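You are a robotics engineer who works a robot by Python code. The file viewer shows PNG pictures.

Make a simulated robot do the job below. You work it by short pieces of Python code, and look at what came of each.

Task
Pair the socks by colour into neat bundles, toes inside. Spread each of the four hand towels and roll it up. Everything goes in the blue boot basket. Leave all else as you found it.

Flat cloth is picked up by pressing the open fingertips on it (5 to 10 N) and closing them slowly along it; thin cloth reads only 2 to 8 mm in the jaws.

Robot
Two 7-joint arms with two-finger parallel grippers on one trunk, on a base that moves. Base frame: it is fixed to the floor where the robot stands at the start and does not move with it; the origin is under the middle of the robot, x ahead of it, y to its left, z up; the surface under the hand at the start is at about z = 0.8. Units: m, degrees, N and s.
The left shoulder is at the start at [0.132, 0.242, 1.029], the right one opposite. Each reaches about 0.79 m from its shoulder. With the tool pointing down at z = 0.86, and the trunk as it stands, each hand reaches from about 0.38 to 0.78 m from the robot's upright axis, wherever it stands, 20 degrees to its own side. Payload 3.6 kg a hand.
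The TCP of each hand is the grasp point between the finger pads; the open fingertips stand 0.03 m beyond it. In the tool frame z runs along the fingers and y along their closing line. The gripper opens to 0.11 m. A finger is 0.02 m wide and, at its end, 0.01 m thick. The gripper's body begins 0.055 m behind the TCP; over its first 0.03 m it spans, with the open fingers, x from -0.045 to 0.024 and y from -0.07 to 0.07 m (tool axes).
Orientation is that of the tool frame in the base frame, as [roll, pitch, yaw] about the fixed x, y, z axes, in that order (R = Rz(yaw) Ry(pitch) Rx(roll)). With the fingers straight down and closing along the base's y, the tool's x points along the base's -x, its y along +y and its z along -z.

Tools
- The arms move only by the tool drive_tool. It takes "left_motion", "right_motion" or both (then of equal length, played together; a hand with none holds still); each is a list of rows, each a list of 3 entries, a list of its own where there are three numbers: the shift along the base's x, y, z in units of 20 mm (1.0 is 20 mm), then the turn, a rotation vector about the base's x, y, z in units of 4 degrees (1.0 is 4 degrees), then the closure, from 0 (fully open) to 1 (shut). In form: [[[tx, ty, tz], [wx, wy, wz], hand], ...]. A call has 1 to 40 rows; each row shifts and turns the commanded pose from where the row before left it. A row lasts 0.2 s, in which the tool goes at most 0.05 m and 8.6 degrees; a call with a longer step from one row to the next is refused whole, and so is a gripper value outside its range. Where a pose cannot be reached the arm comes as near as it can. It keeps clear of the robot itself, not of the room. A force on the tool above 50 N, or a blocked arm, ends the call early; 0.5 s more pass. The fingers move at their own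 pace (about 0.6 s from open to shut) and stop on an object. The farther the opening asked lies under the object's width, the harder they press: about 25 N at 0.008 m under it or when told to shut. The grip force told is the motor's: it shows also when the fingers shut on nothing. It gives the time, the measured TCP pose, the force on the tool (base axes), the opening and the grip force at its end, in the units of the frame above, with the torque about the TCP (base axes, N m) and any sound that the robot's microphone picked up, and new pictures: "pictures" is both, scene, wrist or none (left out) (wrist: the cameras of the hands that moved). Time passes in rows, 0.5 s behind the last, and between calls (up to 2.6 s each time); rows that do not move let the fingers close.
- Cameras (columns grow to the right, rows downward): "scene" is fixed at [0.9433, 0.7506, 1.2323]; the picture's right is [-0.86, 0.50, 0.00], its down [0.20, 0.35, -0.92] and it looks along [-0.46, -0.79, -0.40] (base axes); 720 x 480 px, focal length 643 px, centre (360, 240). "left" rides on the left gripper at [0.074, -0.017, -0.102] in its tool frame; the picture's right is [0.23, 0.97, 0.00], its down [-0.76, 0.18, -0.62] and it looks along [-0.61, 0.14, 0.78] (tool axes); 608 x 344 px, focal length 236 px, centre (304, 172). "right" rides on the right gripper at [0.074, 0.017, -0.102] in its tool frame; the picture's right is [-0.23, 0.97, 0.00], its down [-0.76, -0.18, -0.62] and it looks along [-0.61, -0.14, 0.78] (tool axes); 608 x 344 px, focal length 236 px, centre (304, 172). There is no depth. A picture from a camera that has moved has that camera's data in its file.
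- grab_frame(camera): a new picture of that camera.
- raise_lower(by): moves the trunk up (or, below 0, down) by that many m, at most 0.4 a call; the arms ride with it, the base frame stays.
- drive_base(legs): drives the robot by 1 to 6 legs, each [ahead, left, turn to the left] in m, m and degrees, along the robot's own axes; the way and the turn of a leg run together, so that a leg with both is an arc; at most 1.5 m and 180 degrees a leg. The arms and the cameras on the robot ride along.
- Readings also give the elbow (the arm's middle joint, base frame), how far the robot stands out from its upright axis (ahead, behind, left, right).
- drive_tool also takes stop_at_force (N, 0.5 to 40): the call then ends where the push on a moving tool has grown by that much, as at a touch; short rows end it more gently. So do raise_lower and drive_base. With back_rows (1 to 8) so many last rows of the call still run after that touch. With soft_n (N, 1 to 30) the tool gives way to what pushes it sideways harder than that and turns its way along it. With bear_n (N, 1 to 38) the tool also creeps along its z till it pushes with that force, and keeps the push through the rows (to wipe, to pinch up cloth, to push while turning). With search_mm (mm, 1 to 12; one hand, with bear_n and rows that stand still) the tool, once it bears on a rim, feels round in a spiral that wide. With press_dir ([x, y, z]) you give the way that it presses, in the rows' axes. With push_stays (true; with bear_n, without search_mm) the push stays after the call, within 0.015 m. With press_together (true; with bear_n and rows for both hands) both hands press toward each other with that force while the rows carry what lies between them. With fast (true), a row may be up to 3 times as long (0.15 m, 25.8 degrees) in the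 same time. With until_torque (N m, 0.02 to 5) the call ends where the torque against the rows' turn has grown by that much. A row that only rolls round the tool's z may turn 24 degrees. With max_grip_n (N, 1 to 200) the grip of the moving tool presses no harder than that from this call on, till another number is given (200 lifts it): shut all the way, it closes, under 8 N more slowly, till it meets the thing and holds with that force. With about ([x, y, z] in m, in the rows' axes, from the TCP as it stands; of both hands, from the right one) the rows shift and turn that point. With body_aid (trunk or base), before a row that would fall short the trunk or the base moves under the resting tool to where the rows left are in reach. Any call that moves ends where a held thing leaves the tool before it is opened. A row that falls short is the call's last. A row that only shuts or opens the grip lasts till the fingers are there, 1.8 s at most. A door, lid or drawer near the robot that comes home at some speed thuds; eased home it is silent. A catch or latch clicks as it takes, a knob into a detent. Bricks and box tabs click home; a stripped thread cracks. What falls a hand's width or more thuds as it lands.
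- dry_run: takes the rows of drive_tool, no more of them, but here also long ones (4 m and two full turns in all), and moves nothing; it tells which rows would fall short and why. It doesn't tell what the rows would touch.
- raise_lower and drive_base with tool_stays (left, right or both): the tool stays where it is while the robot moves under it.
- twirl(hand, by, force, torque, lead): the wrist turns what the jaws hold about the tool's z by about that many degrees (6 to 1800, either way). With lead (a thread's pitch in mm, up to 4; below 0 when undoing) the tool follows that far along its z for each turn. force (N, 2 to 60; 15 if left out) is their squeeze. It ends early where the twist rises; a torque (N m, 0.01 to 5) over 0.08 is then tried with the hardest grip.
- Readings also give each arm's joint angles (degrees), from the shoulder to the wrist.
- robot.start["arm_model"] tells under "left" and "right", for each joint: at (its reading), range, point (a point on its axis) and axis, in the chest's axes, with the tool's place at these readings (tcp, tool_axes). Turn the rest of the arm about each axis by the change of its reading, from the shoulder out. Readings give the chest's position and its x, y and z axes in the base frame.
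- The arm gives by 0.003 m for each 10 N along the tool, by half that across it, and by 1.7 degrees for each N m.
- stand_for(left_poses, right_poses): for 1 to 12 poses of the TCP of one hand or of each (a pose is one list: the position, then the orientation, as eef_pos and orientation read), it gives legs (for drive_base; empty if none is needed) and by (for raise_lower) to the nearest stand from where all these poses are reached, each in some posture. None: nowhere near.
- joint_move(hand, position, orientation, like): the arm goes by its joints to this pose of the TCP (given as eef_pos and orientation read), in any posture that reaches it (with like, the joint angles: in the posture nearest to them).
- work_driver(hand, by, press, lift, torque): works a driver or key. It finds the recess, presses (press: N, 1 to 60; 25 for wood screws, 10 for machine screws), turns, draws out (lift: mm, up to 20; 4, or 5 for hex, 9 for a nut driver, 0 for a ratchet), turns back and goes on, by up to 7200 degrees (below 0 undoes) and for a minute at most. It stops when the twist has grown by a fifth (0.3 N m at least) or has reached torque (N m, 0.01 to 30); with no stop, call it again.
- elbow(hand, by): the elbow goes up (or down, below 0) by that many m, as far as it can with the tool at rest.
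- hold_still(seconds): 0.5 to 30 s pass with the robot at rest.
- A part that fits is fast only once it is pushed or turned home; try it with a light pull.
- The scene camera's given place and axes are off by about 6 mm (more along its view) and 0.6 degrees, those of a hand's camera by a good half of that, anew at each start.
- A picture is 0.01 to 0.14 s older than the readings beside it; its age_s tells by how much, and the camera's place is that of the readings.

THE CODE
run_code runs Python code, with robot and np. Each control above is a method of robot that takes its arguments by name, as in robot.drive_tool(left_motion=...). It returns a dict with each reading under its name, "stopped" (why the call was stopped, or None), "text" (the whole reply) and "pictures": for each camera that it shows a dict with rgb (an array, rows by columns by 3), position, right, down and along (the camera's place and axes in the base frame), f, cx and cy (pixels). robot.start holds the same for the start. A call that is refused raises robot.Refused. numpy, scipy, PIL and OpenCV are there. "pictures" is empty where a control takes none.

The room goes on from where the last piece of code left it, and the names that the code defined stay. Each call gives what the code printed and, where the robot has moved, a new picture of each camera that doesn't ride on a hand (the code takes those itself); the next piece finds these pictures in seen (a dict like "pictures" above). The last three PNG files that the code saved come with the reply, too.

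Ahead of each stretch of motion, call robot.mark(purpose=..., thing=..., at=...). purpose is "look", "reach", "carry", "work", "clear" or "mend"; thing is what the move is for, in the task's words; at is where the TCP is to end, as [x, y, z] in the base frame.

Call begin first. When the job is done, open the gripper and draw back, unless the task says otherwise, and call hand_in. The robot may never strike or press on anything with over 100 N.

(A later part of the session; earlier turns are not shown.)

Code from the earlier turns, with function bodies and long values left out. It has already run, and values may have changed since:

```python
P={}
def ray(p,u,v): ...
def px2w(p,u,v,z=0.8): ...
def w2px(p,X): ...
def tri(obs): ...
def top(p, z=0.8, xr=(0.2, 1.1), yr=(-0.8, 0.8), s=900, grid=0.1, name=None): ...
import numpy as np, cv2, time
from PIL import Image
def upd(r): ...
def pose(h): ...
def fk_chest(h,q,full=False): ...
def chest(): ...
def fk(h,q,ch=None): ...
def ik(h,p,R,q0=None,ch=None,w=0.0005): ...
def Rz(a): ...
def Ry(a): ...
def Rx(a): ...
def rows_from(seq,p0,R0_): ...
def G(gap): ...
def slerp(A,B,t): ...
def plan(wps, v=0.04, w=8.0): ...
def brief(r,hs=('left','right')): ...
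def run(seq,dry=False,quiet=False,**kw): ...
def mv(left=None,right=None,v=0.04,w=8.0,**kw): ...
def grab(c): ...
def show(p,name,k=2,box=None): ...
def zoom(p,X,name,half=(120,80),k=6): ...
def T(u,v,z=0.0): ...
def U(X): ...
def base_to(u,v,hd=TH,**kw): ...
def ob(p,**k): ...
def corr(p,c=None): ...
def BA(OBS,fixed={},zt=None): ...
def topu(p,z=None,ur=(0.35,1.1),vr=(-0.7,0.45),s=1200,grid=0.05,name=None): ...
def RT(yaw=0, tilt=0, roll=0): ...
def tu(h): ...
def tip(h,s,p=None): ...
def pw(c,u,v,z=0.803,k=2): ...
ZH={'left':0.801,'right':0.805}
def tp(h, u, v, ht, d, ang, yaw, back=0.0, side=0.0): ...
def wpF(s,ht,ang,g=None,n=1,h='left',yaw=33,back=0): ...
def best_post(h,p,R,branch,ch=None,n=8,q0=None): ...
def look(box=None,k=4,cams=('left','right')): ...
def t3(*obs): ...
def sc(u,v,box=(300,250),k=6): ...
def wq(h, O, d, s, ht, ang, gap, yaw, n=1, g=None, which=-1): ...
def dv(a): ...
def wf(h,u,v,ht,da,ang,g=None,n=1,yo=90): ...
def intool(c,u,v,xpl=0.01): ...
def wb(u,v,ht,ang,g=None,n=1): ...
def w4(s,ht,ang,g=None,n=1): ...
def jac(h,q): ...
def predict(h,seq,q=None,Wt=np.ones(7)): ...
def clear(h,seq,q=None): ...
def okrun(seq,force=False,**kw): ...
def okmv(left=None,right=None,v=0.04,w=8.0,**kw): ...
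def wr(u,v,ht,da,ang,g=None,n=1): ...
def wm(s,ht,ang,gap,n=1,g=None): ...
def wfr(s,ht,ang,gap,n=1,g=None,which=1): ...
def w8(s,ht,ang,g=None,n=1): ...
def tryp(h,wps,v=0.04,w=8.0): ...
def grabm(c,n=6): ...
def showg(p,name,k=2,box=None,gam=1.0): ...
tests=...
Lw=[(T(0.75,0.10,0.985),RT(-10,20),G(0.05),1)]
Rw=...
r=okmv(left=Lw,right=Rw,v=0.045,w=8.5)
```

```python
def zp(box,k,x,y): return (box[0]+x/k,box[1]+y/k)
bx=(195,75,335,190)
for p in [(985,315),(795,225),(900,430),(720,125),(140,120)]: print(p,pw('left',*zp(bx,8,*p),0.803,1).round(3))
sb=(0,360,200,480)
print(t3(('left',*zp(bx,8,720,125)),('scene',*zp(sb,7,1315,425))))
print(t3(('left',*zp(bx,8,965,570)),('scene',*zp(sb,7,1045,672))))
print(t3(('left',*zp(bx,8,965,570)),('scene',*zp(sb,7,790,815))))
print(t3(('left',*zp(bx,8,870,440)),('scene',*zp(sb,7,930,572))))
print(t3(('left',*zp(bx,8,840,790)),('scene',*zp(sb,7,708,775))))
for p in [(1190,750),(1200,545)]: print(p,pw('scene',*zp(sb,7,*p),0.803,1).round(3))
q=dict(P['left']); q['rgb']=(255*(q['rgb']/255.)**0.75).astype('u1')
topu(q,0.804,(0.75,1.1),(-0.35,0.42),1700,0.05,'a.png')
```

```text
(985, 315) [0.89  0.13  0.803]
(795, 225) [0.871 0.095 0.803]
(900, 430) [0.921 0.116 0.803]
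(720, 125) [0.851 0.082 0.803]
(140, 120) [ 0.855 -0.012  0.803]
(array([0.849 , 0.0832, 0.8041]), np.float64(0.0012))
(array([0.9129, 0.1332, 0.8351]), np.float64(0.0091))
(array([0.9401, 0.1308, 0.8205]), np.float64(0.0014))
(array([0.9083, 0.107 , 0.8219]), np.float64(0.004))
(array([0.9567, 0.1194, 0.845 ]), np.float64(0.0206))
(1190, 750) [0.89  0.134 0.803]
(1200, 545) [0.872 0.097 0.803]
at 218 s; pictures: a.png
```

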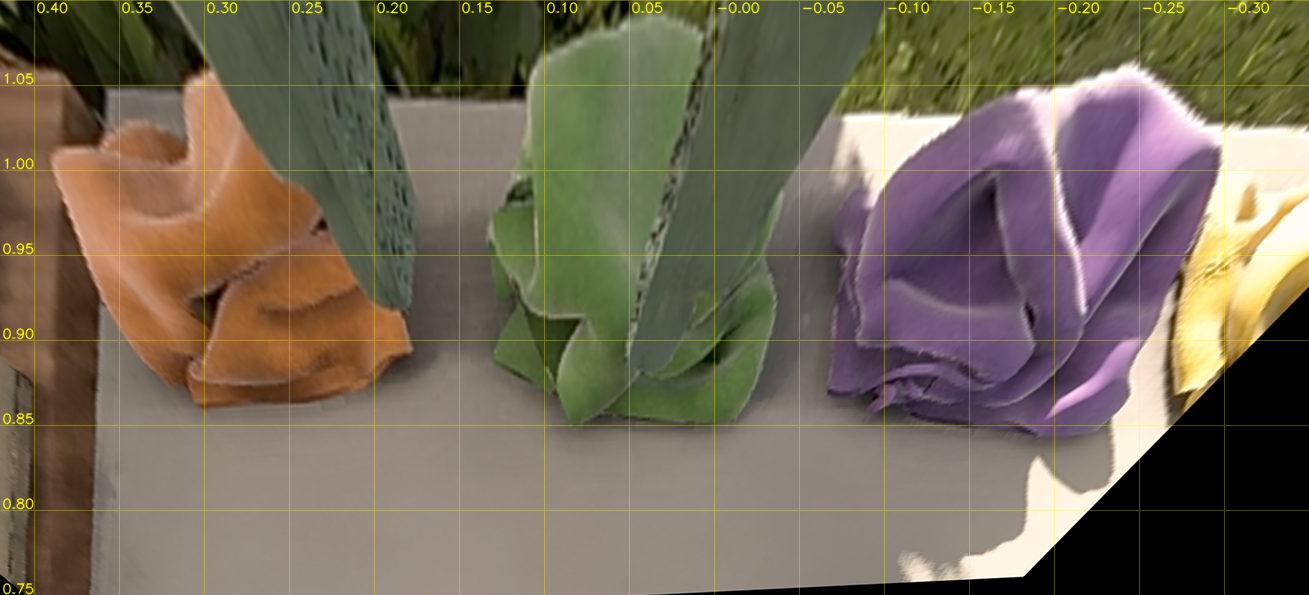

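```python
p=corr(P['scene'])
def ray(p,x,y):
    d=np.array(p['along'])+np.array(p['right'])*(x-p['cx'])/p['f']+np.array(p['down'])*(y-p['cy'])/p['f']; return U(p['position']),U(d)
for px in [(437,115),(441,180),(447,230),(462,270),(480,298),(502,281)]:
    o,d=ray(p,*px)
    print(px,[ (o+d*(v-o[1])/d[1]).round(3) for v in (-0.01,-0.08,-0.15)])
print([ (k,v) for k,v in robot.start.items() if k not in('pictures','arm_model','text')])
print(robot.start['text'][:1500])
```

```text
(437, 115) [array([ 0.412, -0.01 ,  1.042]), array([ 0.339, -0.08 ,  1.02 ]), array([ 0.267, -0.15 ,  0.998])]
(441, 180) [array([ 0.396, -0.01 ,  0.945]), array([ 0.322, -0.08 ,  0.912]), array([ 0.248, -0.15 ,  0.88 ])]
(447, 230) [array([ 0.377, -0.01 ,  0.862]), array([ 0.301, -0.08 ,  0.82 ]), array([ 0.224, -0.15 ,  0.778])]
(462, 270) [array([ 0.336, -0.01 ,  0.783]), array([ 0.255, -0.08 ,  0.731]), array([ 0.174, -0.15 ,  0.68 ])]
(480, 298) [array([ 0.285, -0.01 ,  0.715]), array([ 0.198, -0.08 ,  0.655]), array([ 0.111, -0.15 ,  0.596])]
(502, 281) [array([ 0.23 , -0.01 ,  0.729]), array([ 0.137, -0.08 ,  0.672]), array([ 0.044, -0.15 ,  0.614])]
[('stopped', None), ('clock', 0.0), ('left_eef_pos', [0.4825, 0.3081, 0.9948]), ('left_orientation', [179.6, 0.1, -179.9]), ('left_wrist_force', [0.0, 0.0, 0.0]), ('left_torque', [0.0, 0.0, 0.0]), ('left_finger_gap', 0.11), ('left_grip_force', 0.0), ('left_joint angles', [150.5, 60.6, -112.4, 111.1, 154.2, -119.9, 88.8]), ('left_elbow', [0.2708, 0.5, 1.1391]), ('right_eef_pos', [0.4436, -0.1602, 1.0407]), ('right_orientation', [-180.0, 0.2, -179.9]), ('right_wrist_force', [0.0, 0.0, 0.0]), ('right_torque', [0.0, 0.0, 0.0]), ('right_finger_gap', 0.11), ('right_grip_force', 0.0), ('right_joint angles', [143.5, 41.2, -92.3, 113.3, -99.5, 121.8,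 -148.0]), ('right_elbow', [0.341, -0.4251, 1.1741]), ('trunk travel left (down, up)', [-0.148, 0.615]), ('robot x, y, heading', [-0.0002, -0.0004, 0.2]), ('stands out', [0.53, 0.27, 0.58, 0.49]), ('chest position', [0.114, 0.0001, 1.0348]), ('chest axes', [[0.9489, 0.0, -0.3156], [0.0, 1.0, -0.0001], [0.3156, 0.0001, 0.9489]])]
clock: 0.0
left_eef_pos: [0.4825, 0.3081, 0.9948]
left_orientation: [179.6, 0.1, -179.9]
left_wrist_force: [0.0, 0.0, 0.0]
left_torque: [0.0, 0.0, 0.0]
left_finger_gap: 0.11
left_grip_force: 0.0
left_joint angles: [150.5, 60.6, -112.4, 111.1, 154.2, -119.9, 88.8]
left_elbow: [0.2708, 0.5, 1.1391]
right_eef_pos: [0.4436, -0.1602, 1.0407]
right_orientation: [-180.0, 0.2, -179.9]
right_wrist_force: [0.0, 0.0, 0.0]
right_torque: [0.0, 0.0, 0.0]
right_finger_gap: 0.11
right_grip_force: 0.0
right_joint angles: [143.5, 41.2, -92.3, 113.3, -99.5, 121.8, -148.0]
right_elbow: [0.341, -0.4251, 1.1741]
trunk travel left (down, up): [-0.148, 0.615]
robot x, y, heading: [-0.0002, -0.0004, 0.2]
stands out: [0.53, 0.27, 0.58, 0.49]
chest position: [0.114, 0.0001, 1.0348]
chest axes: [[0.9489, 0.0, -0.3156], [0.0, 1.0, -0.0001], [0.3156, 0.0001, 0.9489]]
at 218 s; pictures: none, as the robot has not moved
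```

```python
def RA(az,tilt=0,yaw=0,roll=0): return Rz(az)*RT(yaw,tilt,roll)
def ce(h,u,v,ht,R,g=None,n=1,xo=None):
    # lowest edge of the finger ends (midway between fingers) at (u,v,ht)
    z=R.apply([0,0,1]); x=R.apply([1,0,0])
    if xo is None: xo=0.009*np.clip(-x[2]/0.15,-1,1)
    return (T(u,v,ZH[h]+ht)-0.03*z-xo*x,R,g,n)
Rg=RA(19,34)
c=np.array([0.89,0.131]); din=np.array([np.sin(np.radians(19)),-np.cos(np.radians(19))])
m=c+din*0.005-0.002*dv(19)[:2]
Lw=[ce('left',m[0]-0.06,m[1]-0.005,0.10,RA(8,30),G(0.04)),ce('left',m[0]-0.006,m[1],0.028,Rg,G(0.036))]
Rw=[(T(0.60,-0.36,1.0),RT(-80,16),G(0.05),1),(T(0.62,-0.27,1.0),RT(-35,20),G(0.05),1)]
robot.mark(purpose='reach',thing='green hand towel',at=list(map(float,Lw[-1][0])))
r=okmv(left=Lw,right=Rw,v=0.04,w=8.5)
if r:
    for c_ in ['left','scene']: P[c_]=grabm(c_)
    showg(P['left'],'a.png',4,(150,20,460,220),0.75); showg(P['scene'],'b.png',5,(0,300,280,480),0.7)
```

```text
left clear {'table': np.float64(0.148), 'basket': np.float64(0.419), 'tray': np.float64(0.137)} elbow zmin 1.008
right clear {'table': np.float64(0.229), 'basket': np.float64(0.152), 'tray': np.float64(0.636)} elbow zmin 1.071
DRY 12 every row is in reach
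t=220.5 stopped=None
 left: [0.8459, 0.2516, 0.8585] [179.8, 34.4, -152.4] F=[0.5, 0.3, -0.2] gap=0.0372 gf=0.1 q=[102.7, 4.4, -75.8, 39.2, 73.2, -87.9, 81.9]
 right: [0.6539, -0.1749, 0.9997] [168.4, 15.9, 152.0] F=[0.3, -0.5, 0.3] gap=0.0498 gf=0.0 q=[134.4, 55.2, -93.4, 111.8, -121.4, 109.8, -124.3]
 left joints allow a turn about the tool's z of: [250.0, -90.0] | right joints allow a turn about the tool's z of: [320.0, -50.0]
at 221 s; pictures: scene, a.png, b.png
```

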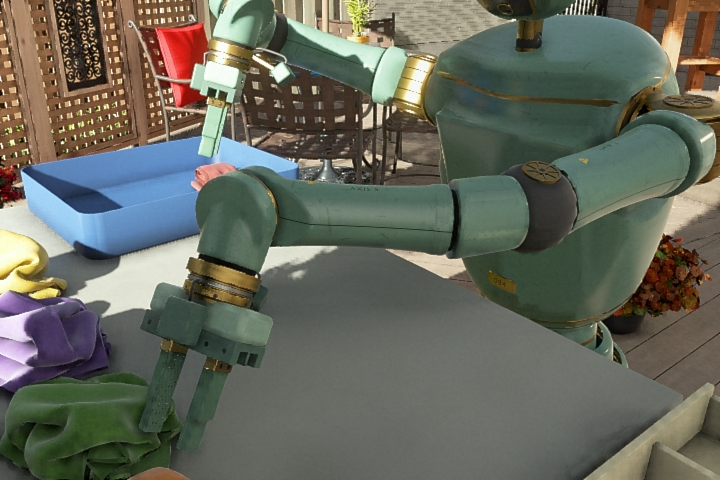

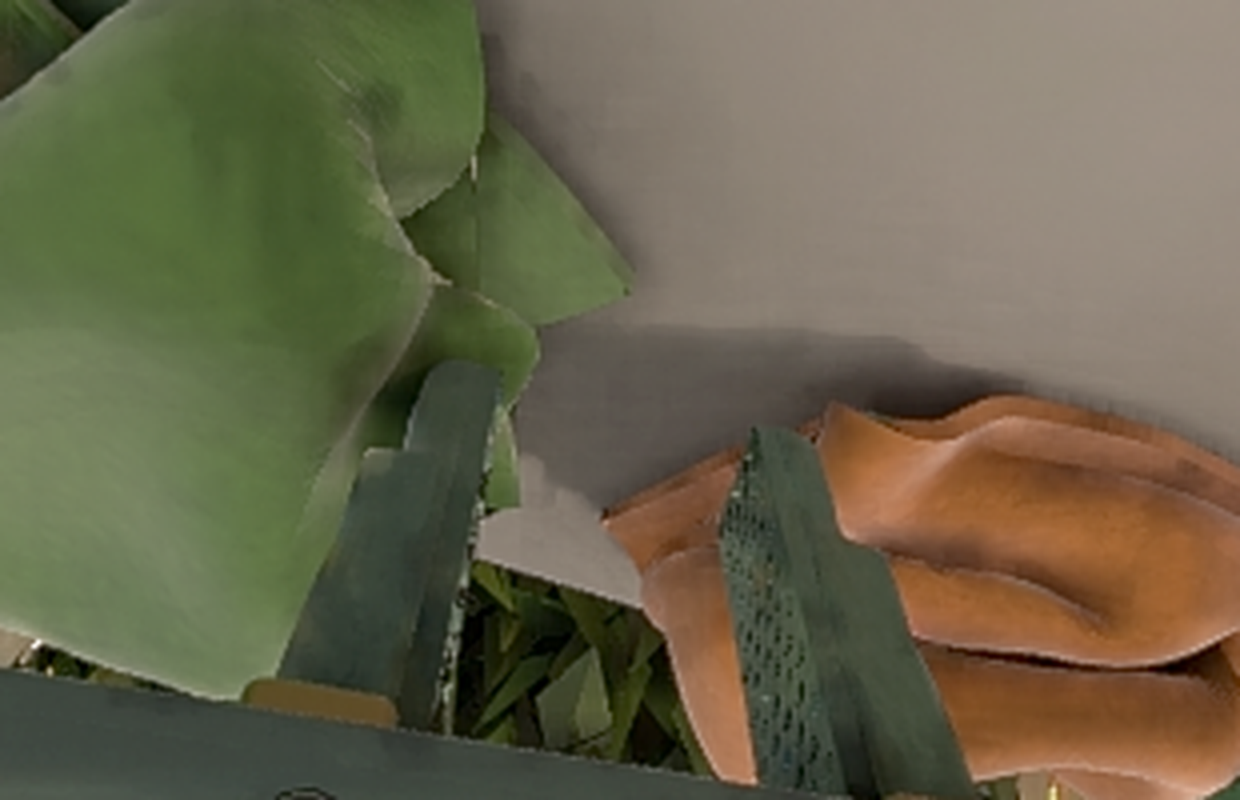

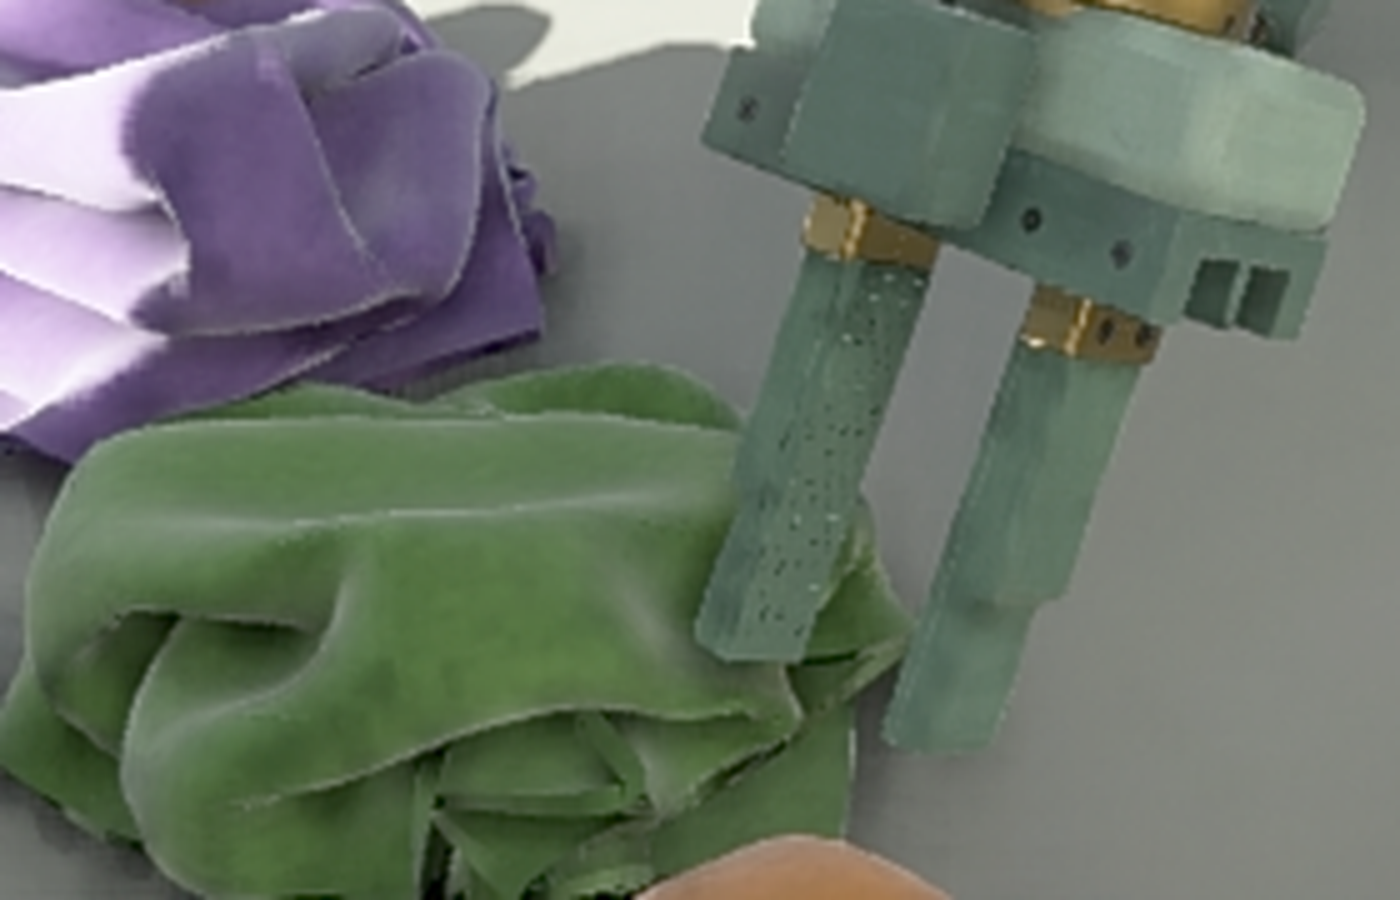

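```python
bx=(150,20,460,220)
for p in [(633,275),(625,293),(490,115),(478,200),(478,285),(535,328)]: print(p,pw('left',*zp(bx,4,*p),0.804,1).round(4))
sb=(0,300,280,480)
print(t3(('left',*zp(bx,4,445,280)),('scene',*zp(sb,5,800,720))))
print(t3(('left',*zp(bx,4,540,350)),('scene',*zp(sb,5,655,815))))
print(tu('left'))
def draw(c,pts,name='a.png',k=4,box=None,gam=0.8,lines=True):
    p=P[c]; im=(255*(p['rgb']/255.)**gam).astype('u1'); box=box or (0,0,im.shape[1],im.shape[0])
    im=cv2.resize(im[box[1]:box[3],box[0]:box[2]],None,fx=k,fy=k,interpolation=cv2.INTER_CUBIC)
    for poly in pts:
        uv,a=w2px(corr(p),np.array(poly)); uv=((uv-np.array(box[:2]))*k).round().astype(int)
        if len(uv)>1: cv2.polylines(im,[uv.reshape(-1,1,2)],len(uv)>2,(255,0,255),1,cv2.LINE_AA)
        else: cv2.circle(im,tuple(map(int,uv[0])),4,(255,0,255),1,cv2.LINE_AA)
    Image.fromarray(im).save(name)
def tips(wp,gap):
    p,R=wp[0],wp[1]; out=[]
    for s in (1,-1):
        out.append([p+R.apply([x,s*(gap/2+y),0.03]) for x,y in ((-0.01,0),(0.01,0),(0.01,0.0085),(-0.01,0.0085))])
    return out
w0=ce('left',m[0],m[1],0.002,Rg)
draw('left',tips(w0,0.037)+tips(pose('left'),0.037),'a.png',4,bx)
```

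```text
Traceback (most recent call last):
  File "code95", line 2, in <module>
    for p in [(633,275),(625,293),(490,115),(478,200),(478,285),(535,328)]: print(p,pw('left',*zp(bx,4,*p),0.804,1).round(4))
                                                                                    ~~^^^^^^^^^^^^^^^^^^^^^^^^^^^^^
  File "code16", line 4, in pw
    return U(px2w(corr(p),u/k,v/k,z))
             ~~~~^^^^^^^^^^^^^^^^^^^
  File "code2", line 7, in px2w
    d=ray(p,u,v); o=np.array(p['position']); return o+d*(z-o[2])/d[2]
                                                      ~^^~~~~~~~
TypeError: can't multiply sequence by non-int of type 'numpy.float64'
at 221 s; pictures: none, as the robot has not moved
```

```python
def ray(p,u,v):
    d=np.array(p['along'])+np.array(p['right'])*(u-p['cx'])/p['f']+np.array(p['down'])*(v-p['cy'])/p['f']; return d/np.linalg.norm(d)
import types,dis
used=set()
for k,f in list(globals().items()):
    if isinstance(f,types.FunctionType) and f.__globals__ is globals():
        def walk(co):
            for i in dis.get_instructions(co):
                if i.opname=='LOAD_GLOBAL': used.add(i.argval)
            for cc in co.co_consts:
                if isinstance(cc,types.CodeType): walk(cc)
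        walk(f.__code__)
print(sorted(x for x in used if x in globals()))
bx=(150,20,460,220)
for p in [(633,275),(625,293),(490,115),(478,200),(478,285),(535,328)]: print(p,pw('left',*zp(bx,4,*p),0.804,1).round(4))
sb=(0,300,280,480)
print(t3(('left',*zp(bx,4,445,280)),('scene',*zp(sb,5,800,720))))
print(t3(('left',*zp(bx,4,540,350)),('scene',*zp(sb,5,655,815))))
print(tu('left'))
def draw(c,pts,name='a.png',k=4,box=None,gam=0.8,lines=True):
    p=P[c]; im=(255*(p['rgb']/255.)**gam).astype('u1'); box=box or (0,0,im.shape[1],im.shape[0])
    im=cv2.resize(im[box[1]:box[3],box[0]:box[2]],None,fx=k,fy=k,interpolation=cv2.INTER_CUBIC)
    for poly in pts:
        uv,a=w2px(corr(p),np.array(poly)); uv=((uv-np.array(box[:2]))*k).round().astype(int)
        if len(uv)>1: cv2.polylines(im,[uv.reshape(-1,1,2)],len(uv)>2,(255,0,255),1,cv2.LINE_AA)
        else: cv2.circle(im,tuple(map(int,uv[0])),4,(255,0,255),1,cv2.LINE_AA)
    Image.fromarray(im).save(name)
def tips(wp,gap):
    p,R=wp[0],wp[1]; out=[]
    for s in (1,-1):
        out.append([p+R.apply([x,s*(gap/2+y),0.03]) for x,y in ((-0.01,0),(0.01,0),(0.01,0.0085),(-0.01,0.0085))])
    return out
w0=ce('left',m[0],m[1],0.002,Rg)
draw('left',tips(w0,0.037)+tips(pose('left'),0.037),'a.png',4,bx)
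```

```text
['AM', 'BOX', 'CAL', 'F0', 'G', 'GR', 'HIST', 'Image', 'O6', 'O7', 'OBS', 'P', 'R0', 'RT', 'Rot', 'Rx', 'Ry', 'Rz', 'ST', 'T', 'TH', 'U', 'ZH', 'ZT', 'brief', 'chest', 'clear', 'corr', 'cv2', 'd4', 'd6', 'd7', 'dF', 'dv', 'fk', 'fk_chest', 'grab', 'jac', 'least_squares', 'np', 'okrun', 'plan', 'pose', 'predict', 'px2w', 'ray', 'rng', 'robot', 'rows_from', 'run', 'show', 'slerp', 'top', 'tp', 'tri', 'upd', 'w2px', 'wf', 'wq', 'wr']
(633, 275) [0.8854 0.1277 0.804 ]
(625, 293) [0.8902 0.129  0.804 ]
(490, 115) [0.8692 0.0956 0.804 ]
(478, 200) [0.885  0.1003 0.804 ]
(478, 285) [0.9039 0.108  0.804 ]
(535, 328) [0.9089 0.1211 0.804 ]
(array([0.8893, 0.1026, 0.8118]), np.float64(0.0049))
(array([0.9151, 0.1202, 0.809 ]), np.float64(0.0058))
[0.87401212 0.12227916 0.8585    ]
at 221 s; pictures: a.png
```

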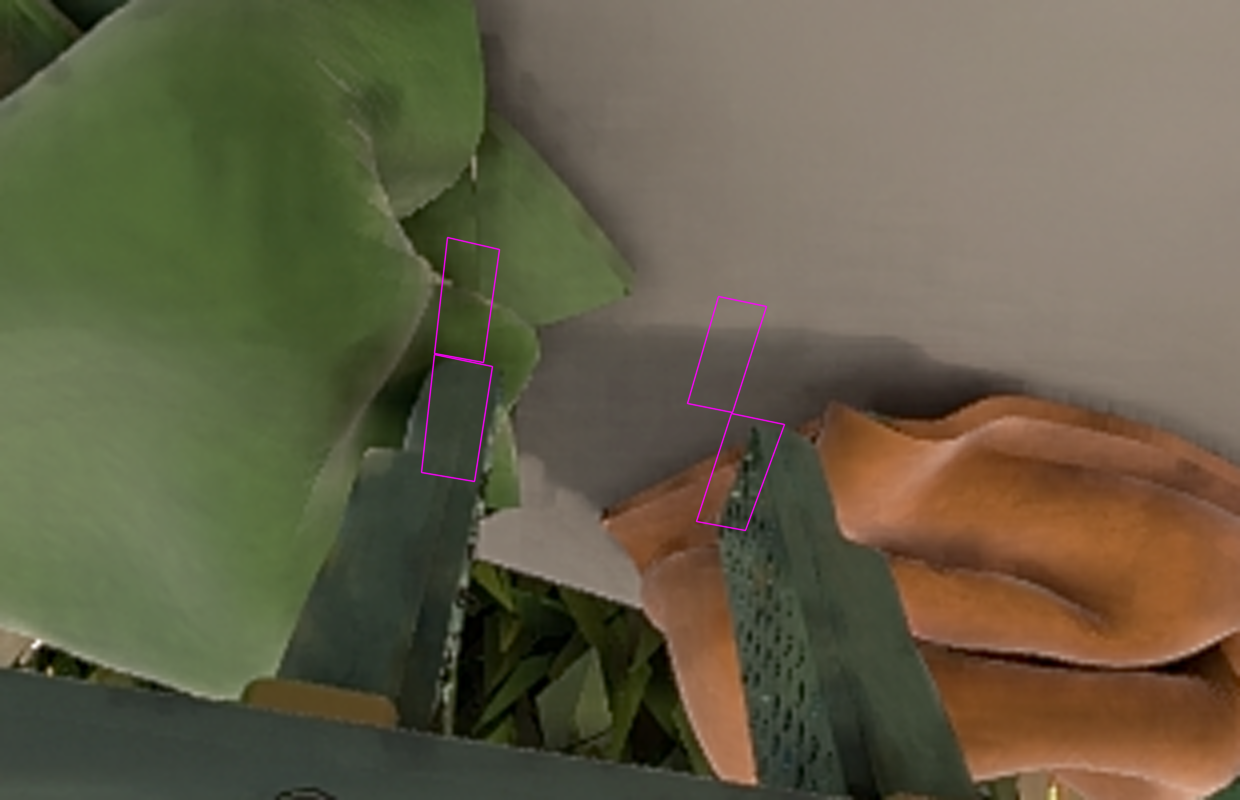

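```python
def pinch(h,wp,gap,din,bear=6,gend=0.014,gfin=1.0,frac=1.0,nclose=6,npress=3,**kw):
    # from wp (already reached): press, then close with the finger on the din side standing still
    p,R=wp[0],wp[1]; dn=T(din[0],din[1],0); dn=dn/np.linalg.norm(dn)
    p=pose(h)[0]
    w=[(p,R,G(gap),npress),(p+dn*frac*(gap-gend)/2,R,G(gend),nclose),(p+dn*frac*(gap-0.004)/2,R,gfin,2)]
    return mv(**{h:w},bear_n=bear,press_dir=[0,0,-1],**kw)
Rg=RA(19,34,0,-7)
m2=m+din*0.005-0.002*dv(19)[:2]
w0=ce('left',m2[0],m2[1],0.004,Rg,G(0.036),2)
robot.mark(purpose='reach',thing='green hand towel',at=list(map(float,w0[0])))
r=okmv(left=[w0],v=0.02)
P['left']=grabm('left',3); showg(P['left'],'a.png',4,bx,0.75)
r=pinch('left',w0,0.036,din)
P['left']=grabm('left',3); showg(P['left'],'b.png',4,bx,0.75)
```

```text
left clear {'table': np.float64(0.127), 'basket': np.float64(0.423), 'tray': np.float64(0.134)} elbow zmin 0.987
DRY 2 every row is in reach
t=221.5 stopped=None
 left: [0.8522, 0.2507, 0.8367] [-171.4, 33.9, -147.9] F=[-0.7, 0.8, 3.0] gap=0.0372 gf=0.0 q=[99.5, 7.1, -74.2, 41.6, 71.5, -79.6, 81.0]
 left joints allow a turn about the tool's z of: [250.0, -90.0]
t=224.3 stopped=None
 left: [0.859, 0.2375, 0.8345] [-171.3, 33.5, -147.4] F=[-1.3, 1.7, 6.1] gap=0.0 gf=19.5 q=[100.3, 2.2, -73.7, 33.8, 71.1, -77.5, 78.3]
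 left joints allow a turn about the tool's z of: [250.0, -90.0]
at 224 s; pictures: scene, a.png, b.png
```

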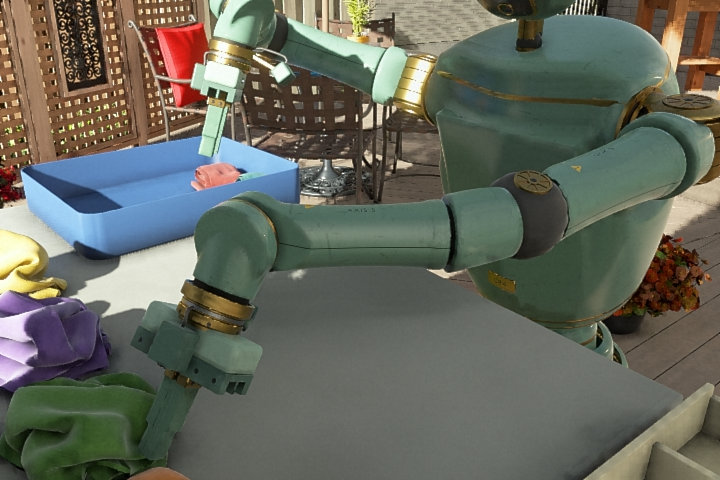

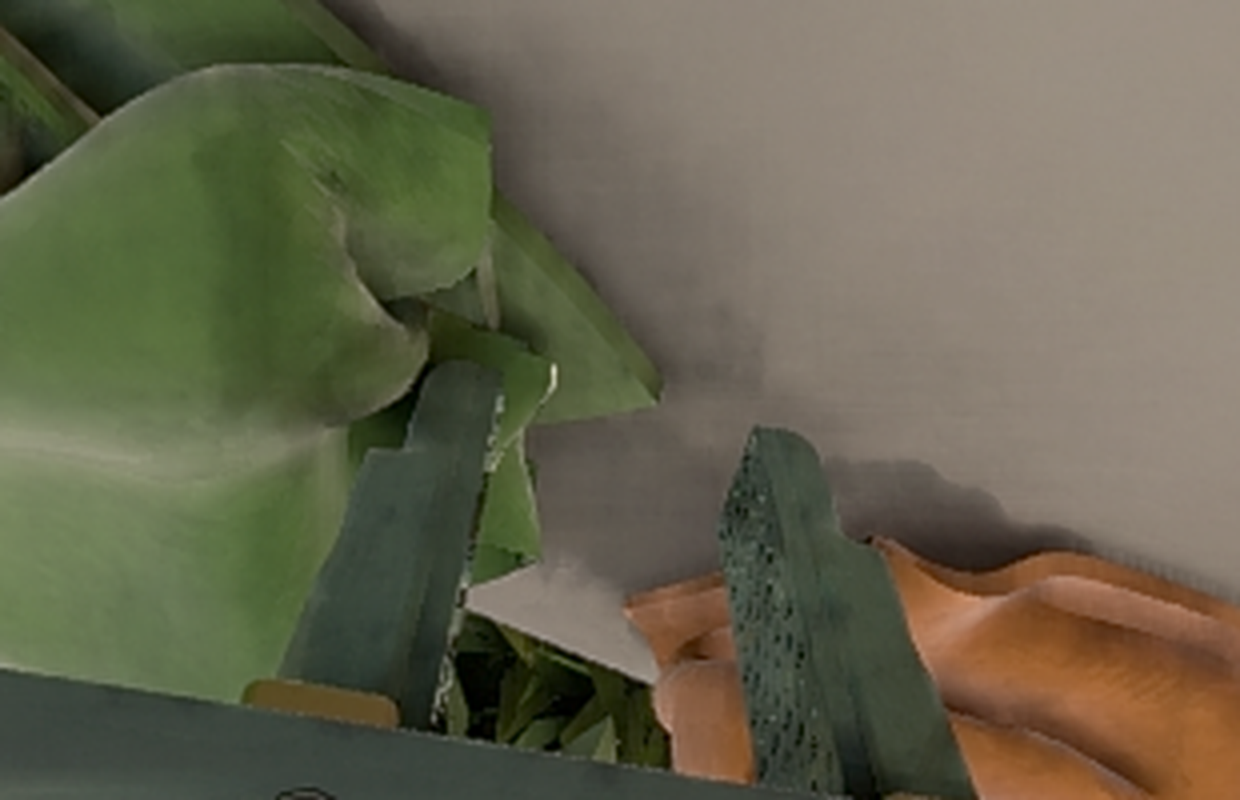

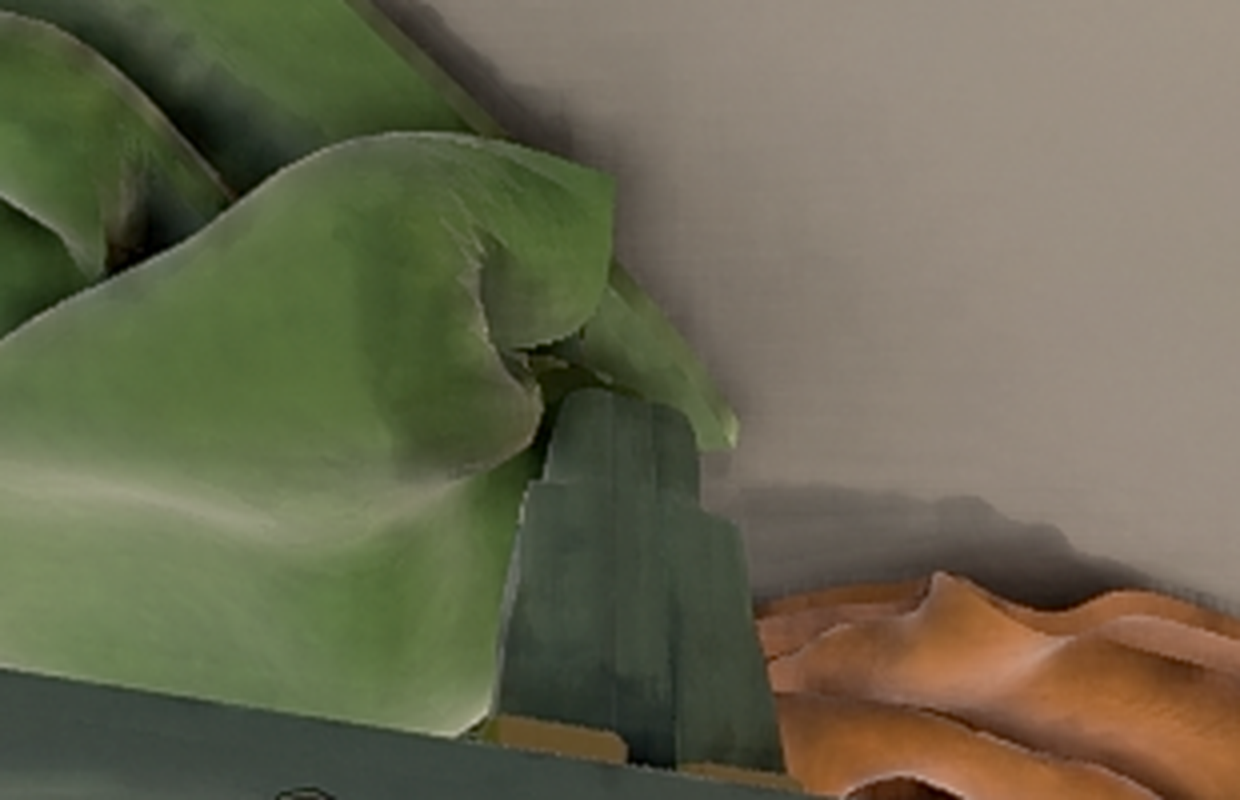

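```python
Rg=RA(19,34,0,-20)
m3=m+din*0.002-0.007*dv(19)[:2]
p0,R0_=pose('left')[:2]
robot.mark(purpose='mend',thing='green hand towel',at=list(map(float,ce('left',m3[0],m3[1],0.008,Rg)[0])))
r=okmv(left=[(p0+[0,0,0.012],R0_,G(0.012),1),ce('left',m3[0],m3[1],0.019,Rg,G(0.036),3)],v=0.02)
P['left']=grabm('left',3); 
w0=ce('left',m3[0],m3[1],0.007,Rg,G(0.036),2)
draw('left',tips(w0,0.037),'a.png',4,bx,0.7)
P['scene']=grabm('scene',3);showg(P['scene'],'b.png',5,(0,300,280,480),0.7)
```

```text
left clear {'table': np.float64(0.112), 'basket': np.float64(0.418), 'tray': np.float64(0.085)} elbow zmin 0.972
DRY 4 every row is in reach
t=225.4 stopped=None
 left: [0.8429, 0.2562, 0.846] [-156.6, 31.7, -139.6] F=[0.3, -0.1, -1.0] gap=0.0359 gf=0.2 q=[95.8, 16.9, -69.6, 56.7, 71.5, -74.7, 86.4]
 left joints allow a turn about the tool's z of: [260.0, -90.0]
at 226 s; pictures: scene, a.png, b.png
```

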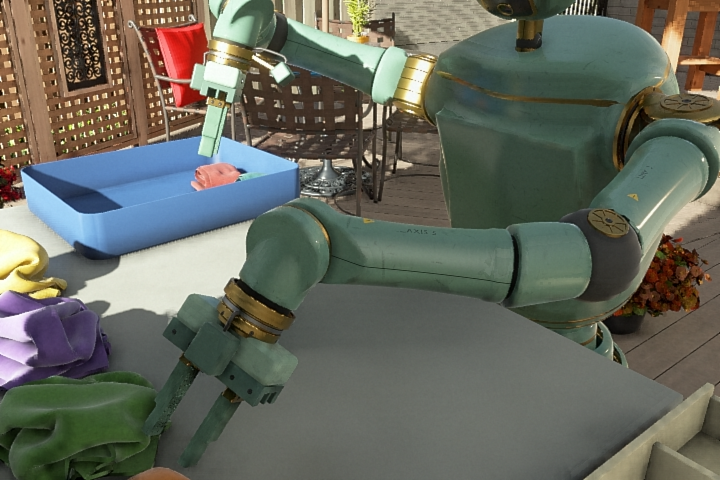

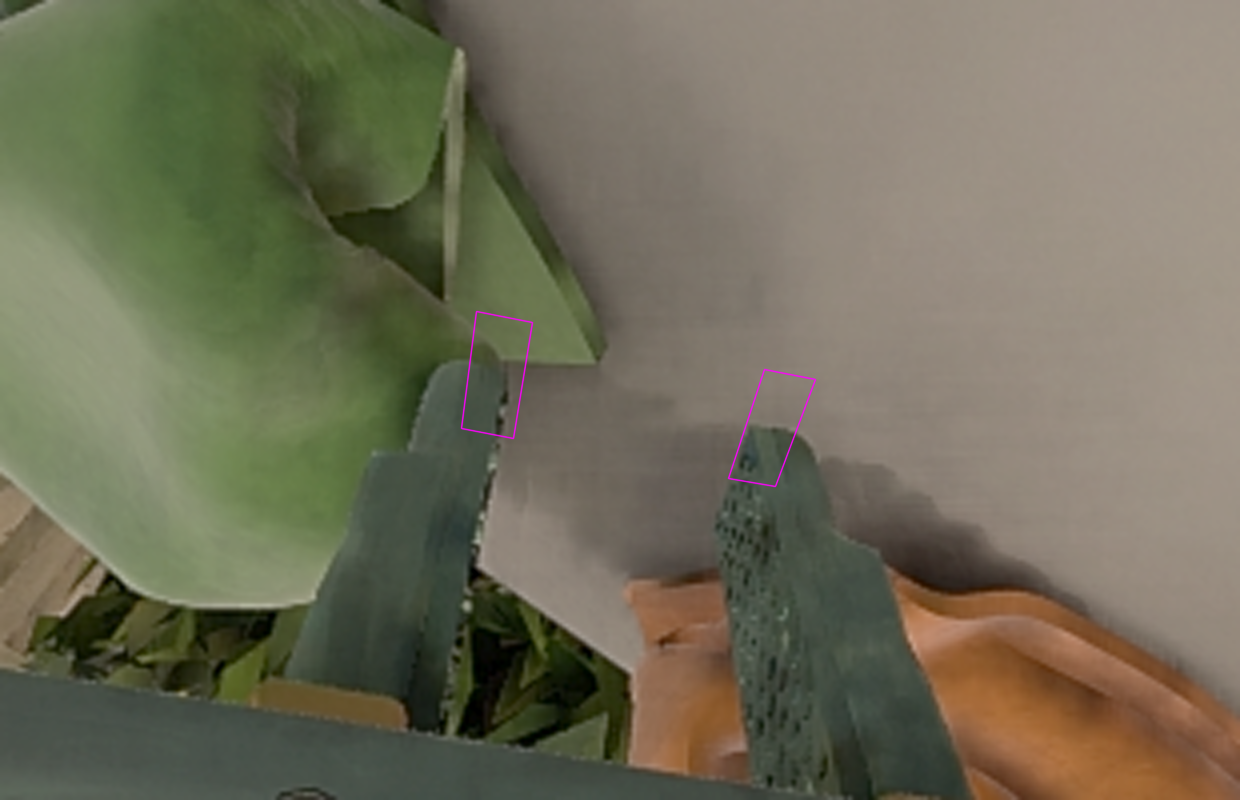

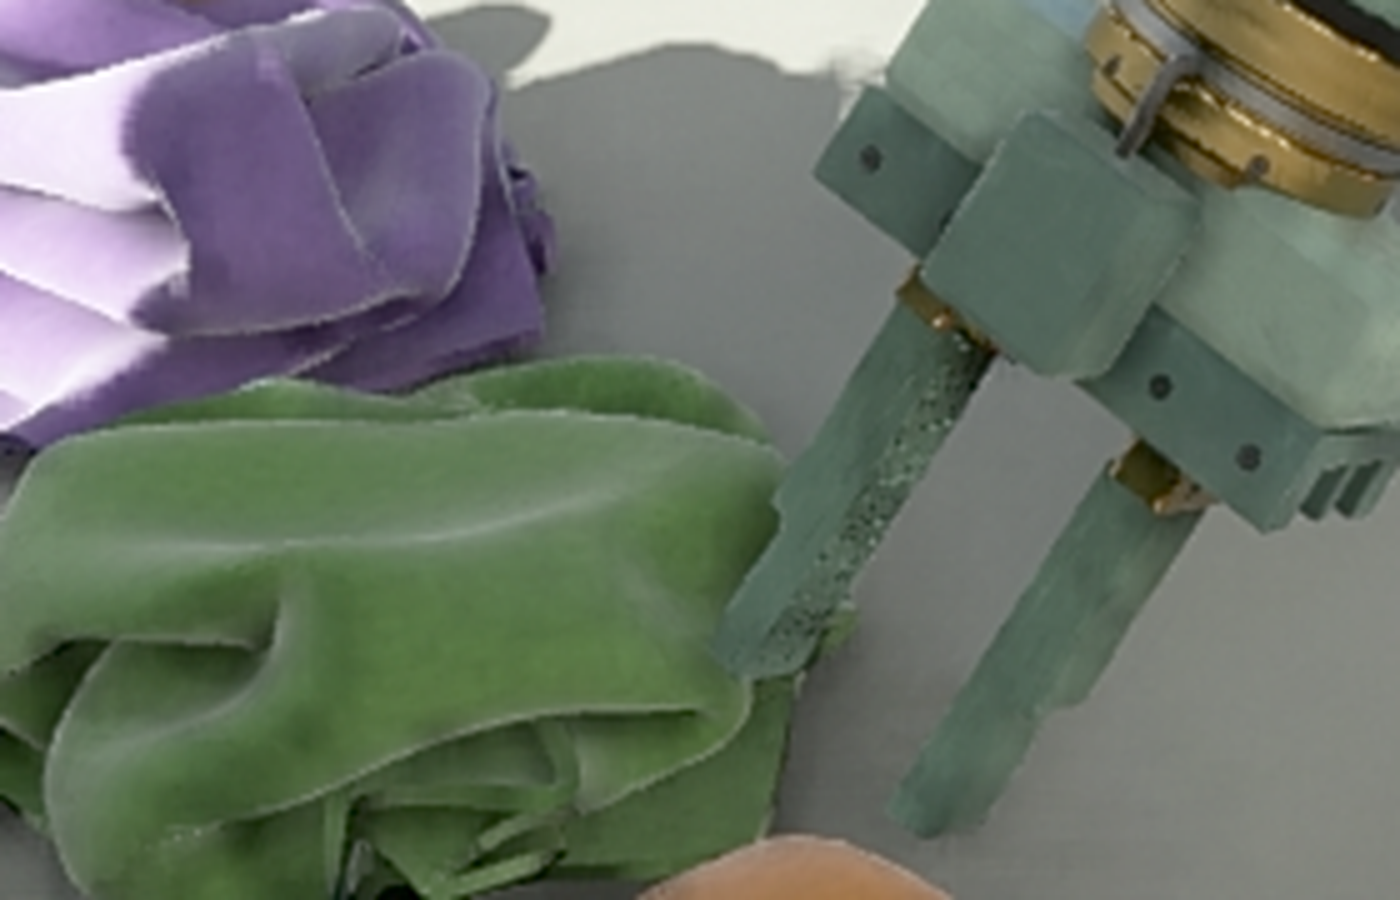

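```python
for p in [(600,360),(470,100),(455,290),(500,360)]: print(p,pw('left',*zp(bx,4,*p),0.805,1).round(4))
m4=m3+din*0.0085-0.003*dv(19)[:2]
w0=ce('left',m4[0],m4[1],0.009,Rg,G(0.036),2)
draw('left',tips(w0,0.037),'c.png',4,bx,0.7)
robot.mark(purpose='reach',thing='green hand towel',at=list(map(float,w0[0])))
r=okmv(left=[w0],v=0.02)
P['left']=grabm('left',3); showg(P['left'],'a.png',4,bx,0.7)
```

```text
(600, 360) [0.8984 0.1185 0.805 ]
(470, 100) [0.8706 0.0806 0.805 ]
(455, 290) [0.9094 0.0931 0.805 ]
(500, 360) [0.9189 0.1067 0.805 ]
left clear {'table': np.float64(0.106), 'basket': np.float64(0.458), 'tray': np.float64(0.084)} elbow zmin 0.966
DRY 2 every row is in reach
t=226.4 stopped=None
 left: [0.8441, 0.2482, 0.8379] [-156.8, 31.7, -139.7] F=[0.2, -0.2, -0.6] gap=0.0359 gf=0.1 q=[95.3, 15.6, -69.9, 55.6, 70.5, -73.9, 86.7]
 left joints allow a turn about the tool's z of: [260.0, -90.0]
at 226 s; pictures: scene, c.png, a.png
```

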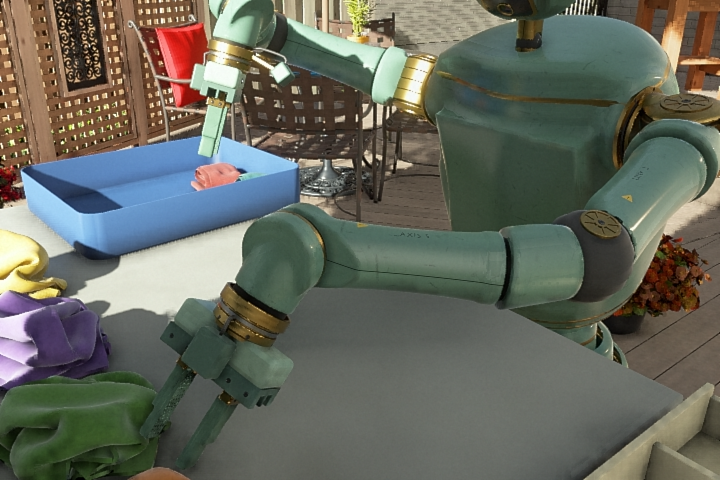

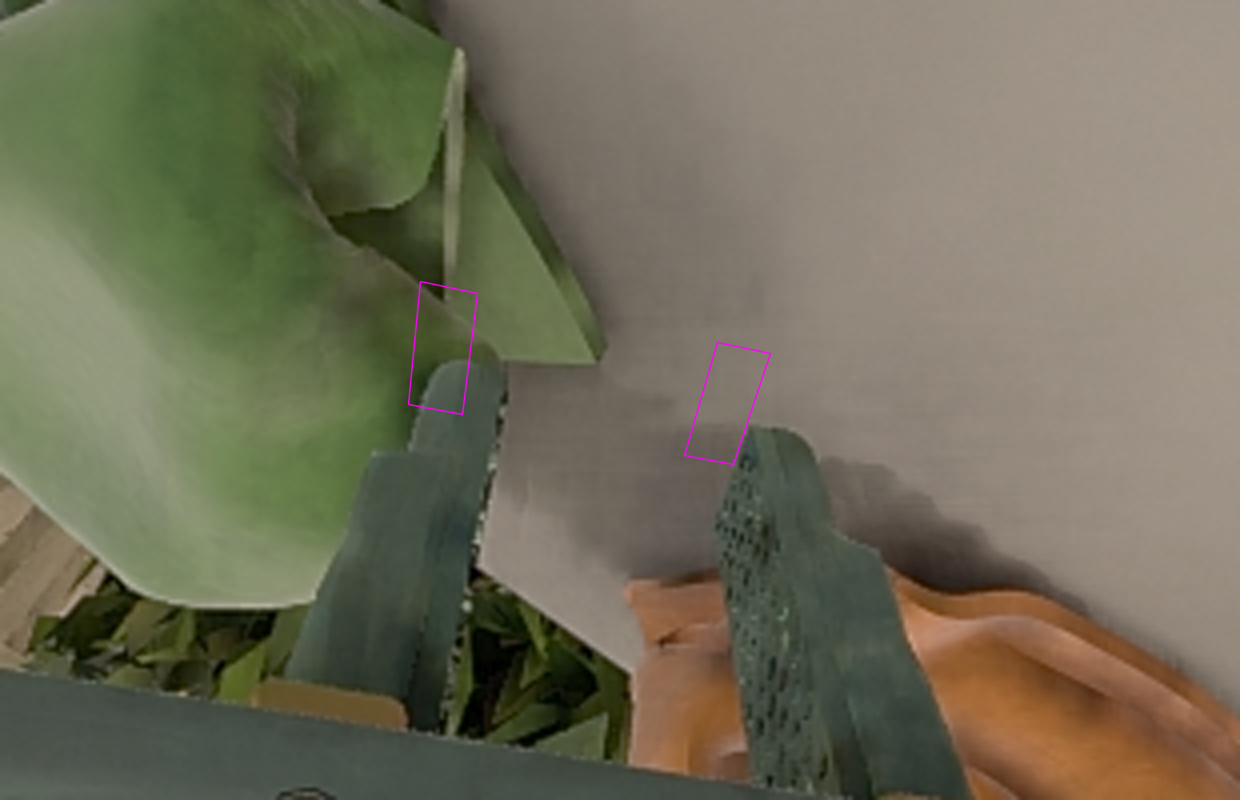

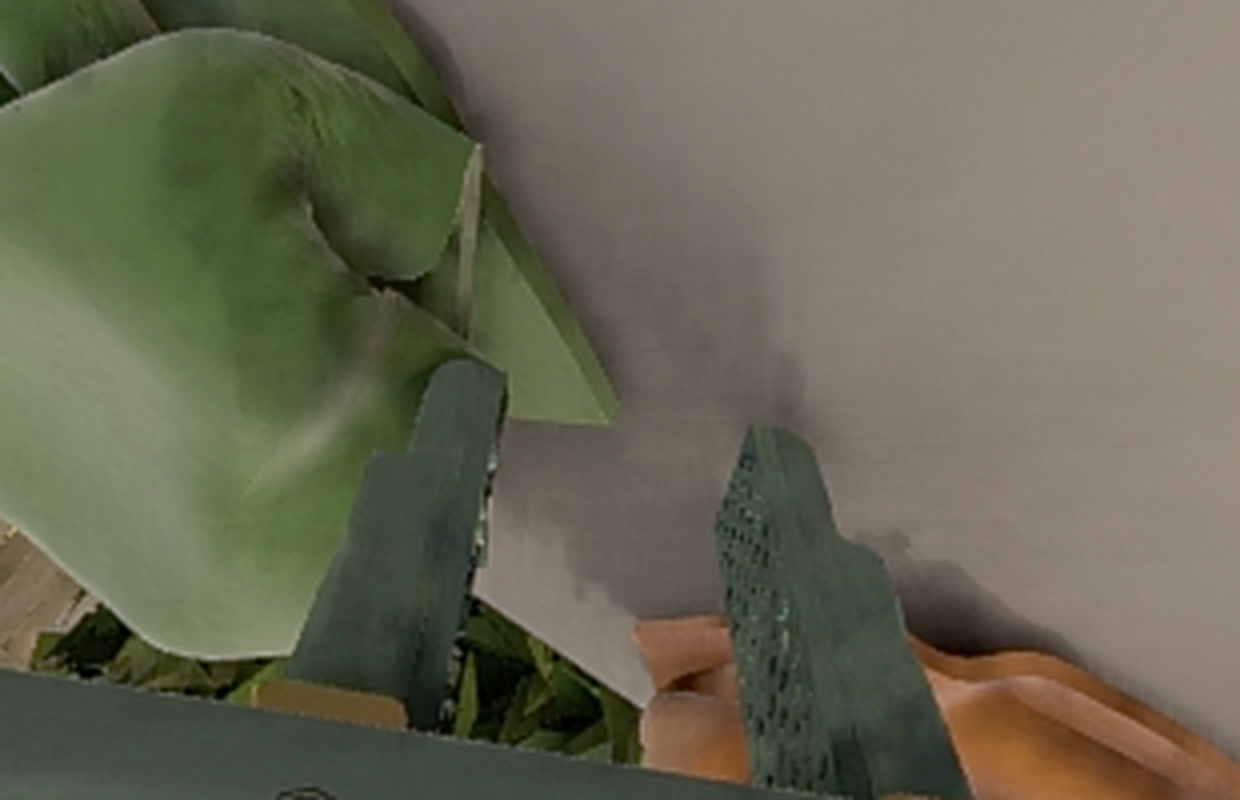

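```python
P['scene']=grabm('scene',3); P['left']=grabm('left',3)
pc=corr(P['scene'])
def onv(c,x,y,v):
    p=corr(P[c]); o=U(p['position']); d=U(ray(p,x,y)); return (o+d*(v-o[1])/d[1]).round(3)
for px in [(100,404),(120,398),(60,408),(100,383),(130,390)]:
    print(px,[onv('scene',*px,v) for v in (0.02,0.04,0.06,0.08)])
showg(P['left'],'a.png',2,None,0.7); showg(P['scene'],'b.png',5,(0,300,280,480),0.7)
print(U(corr(P['left'])['position']))
```

```text
(100, 404) [array([0.913, 0.02 , 0.817]), array([0.918, 0.04 , 0.831]), array([0.922, 0.06 , 0.846]), array([0.927, 0.08 , 0.86 ])]
(120, 398) [array([0.893, 0.02 , 0.815]), array([0.898, 0.04 , 0.829]), array([0.903, 0.06 , 0.844]), array([0.909, 0.08 , 0.858])]
(60, 408) [array([0.95, 0.02, 0.83]), array([0.953, 0.04 , 0.844]), array([0.957, 0.06 , 0.858]), array([0.96 , 0.08 , 0.872])]
(100, 383) [array([0.909, 0.02 , 0.841]), array([0.914, 0.04 , 0.855]), array([0.919, 0.06 , 0.868]), array([0.923, 0.08 , 0.882])]
(130, 390) [array([0.882, 0.02 , 0.82 ]), array([0.887, 0.04 , 0.834]), array([0.893, 0.06 , 0.848]), array([0.898, 0.08 , 0.862])]
[0.762634   0.08286471 0.88733185]
at 226 s; pictures: a.png, b.png
```

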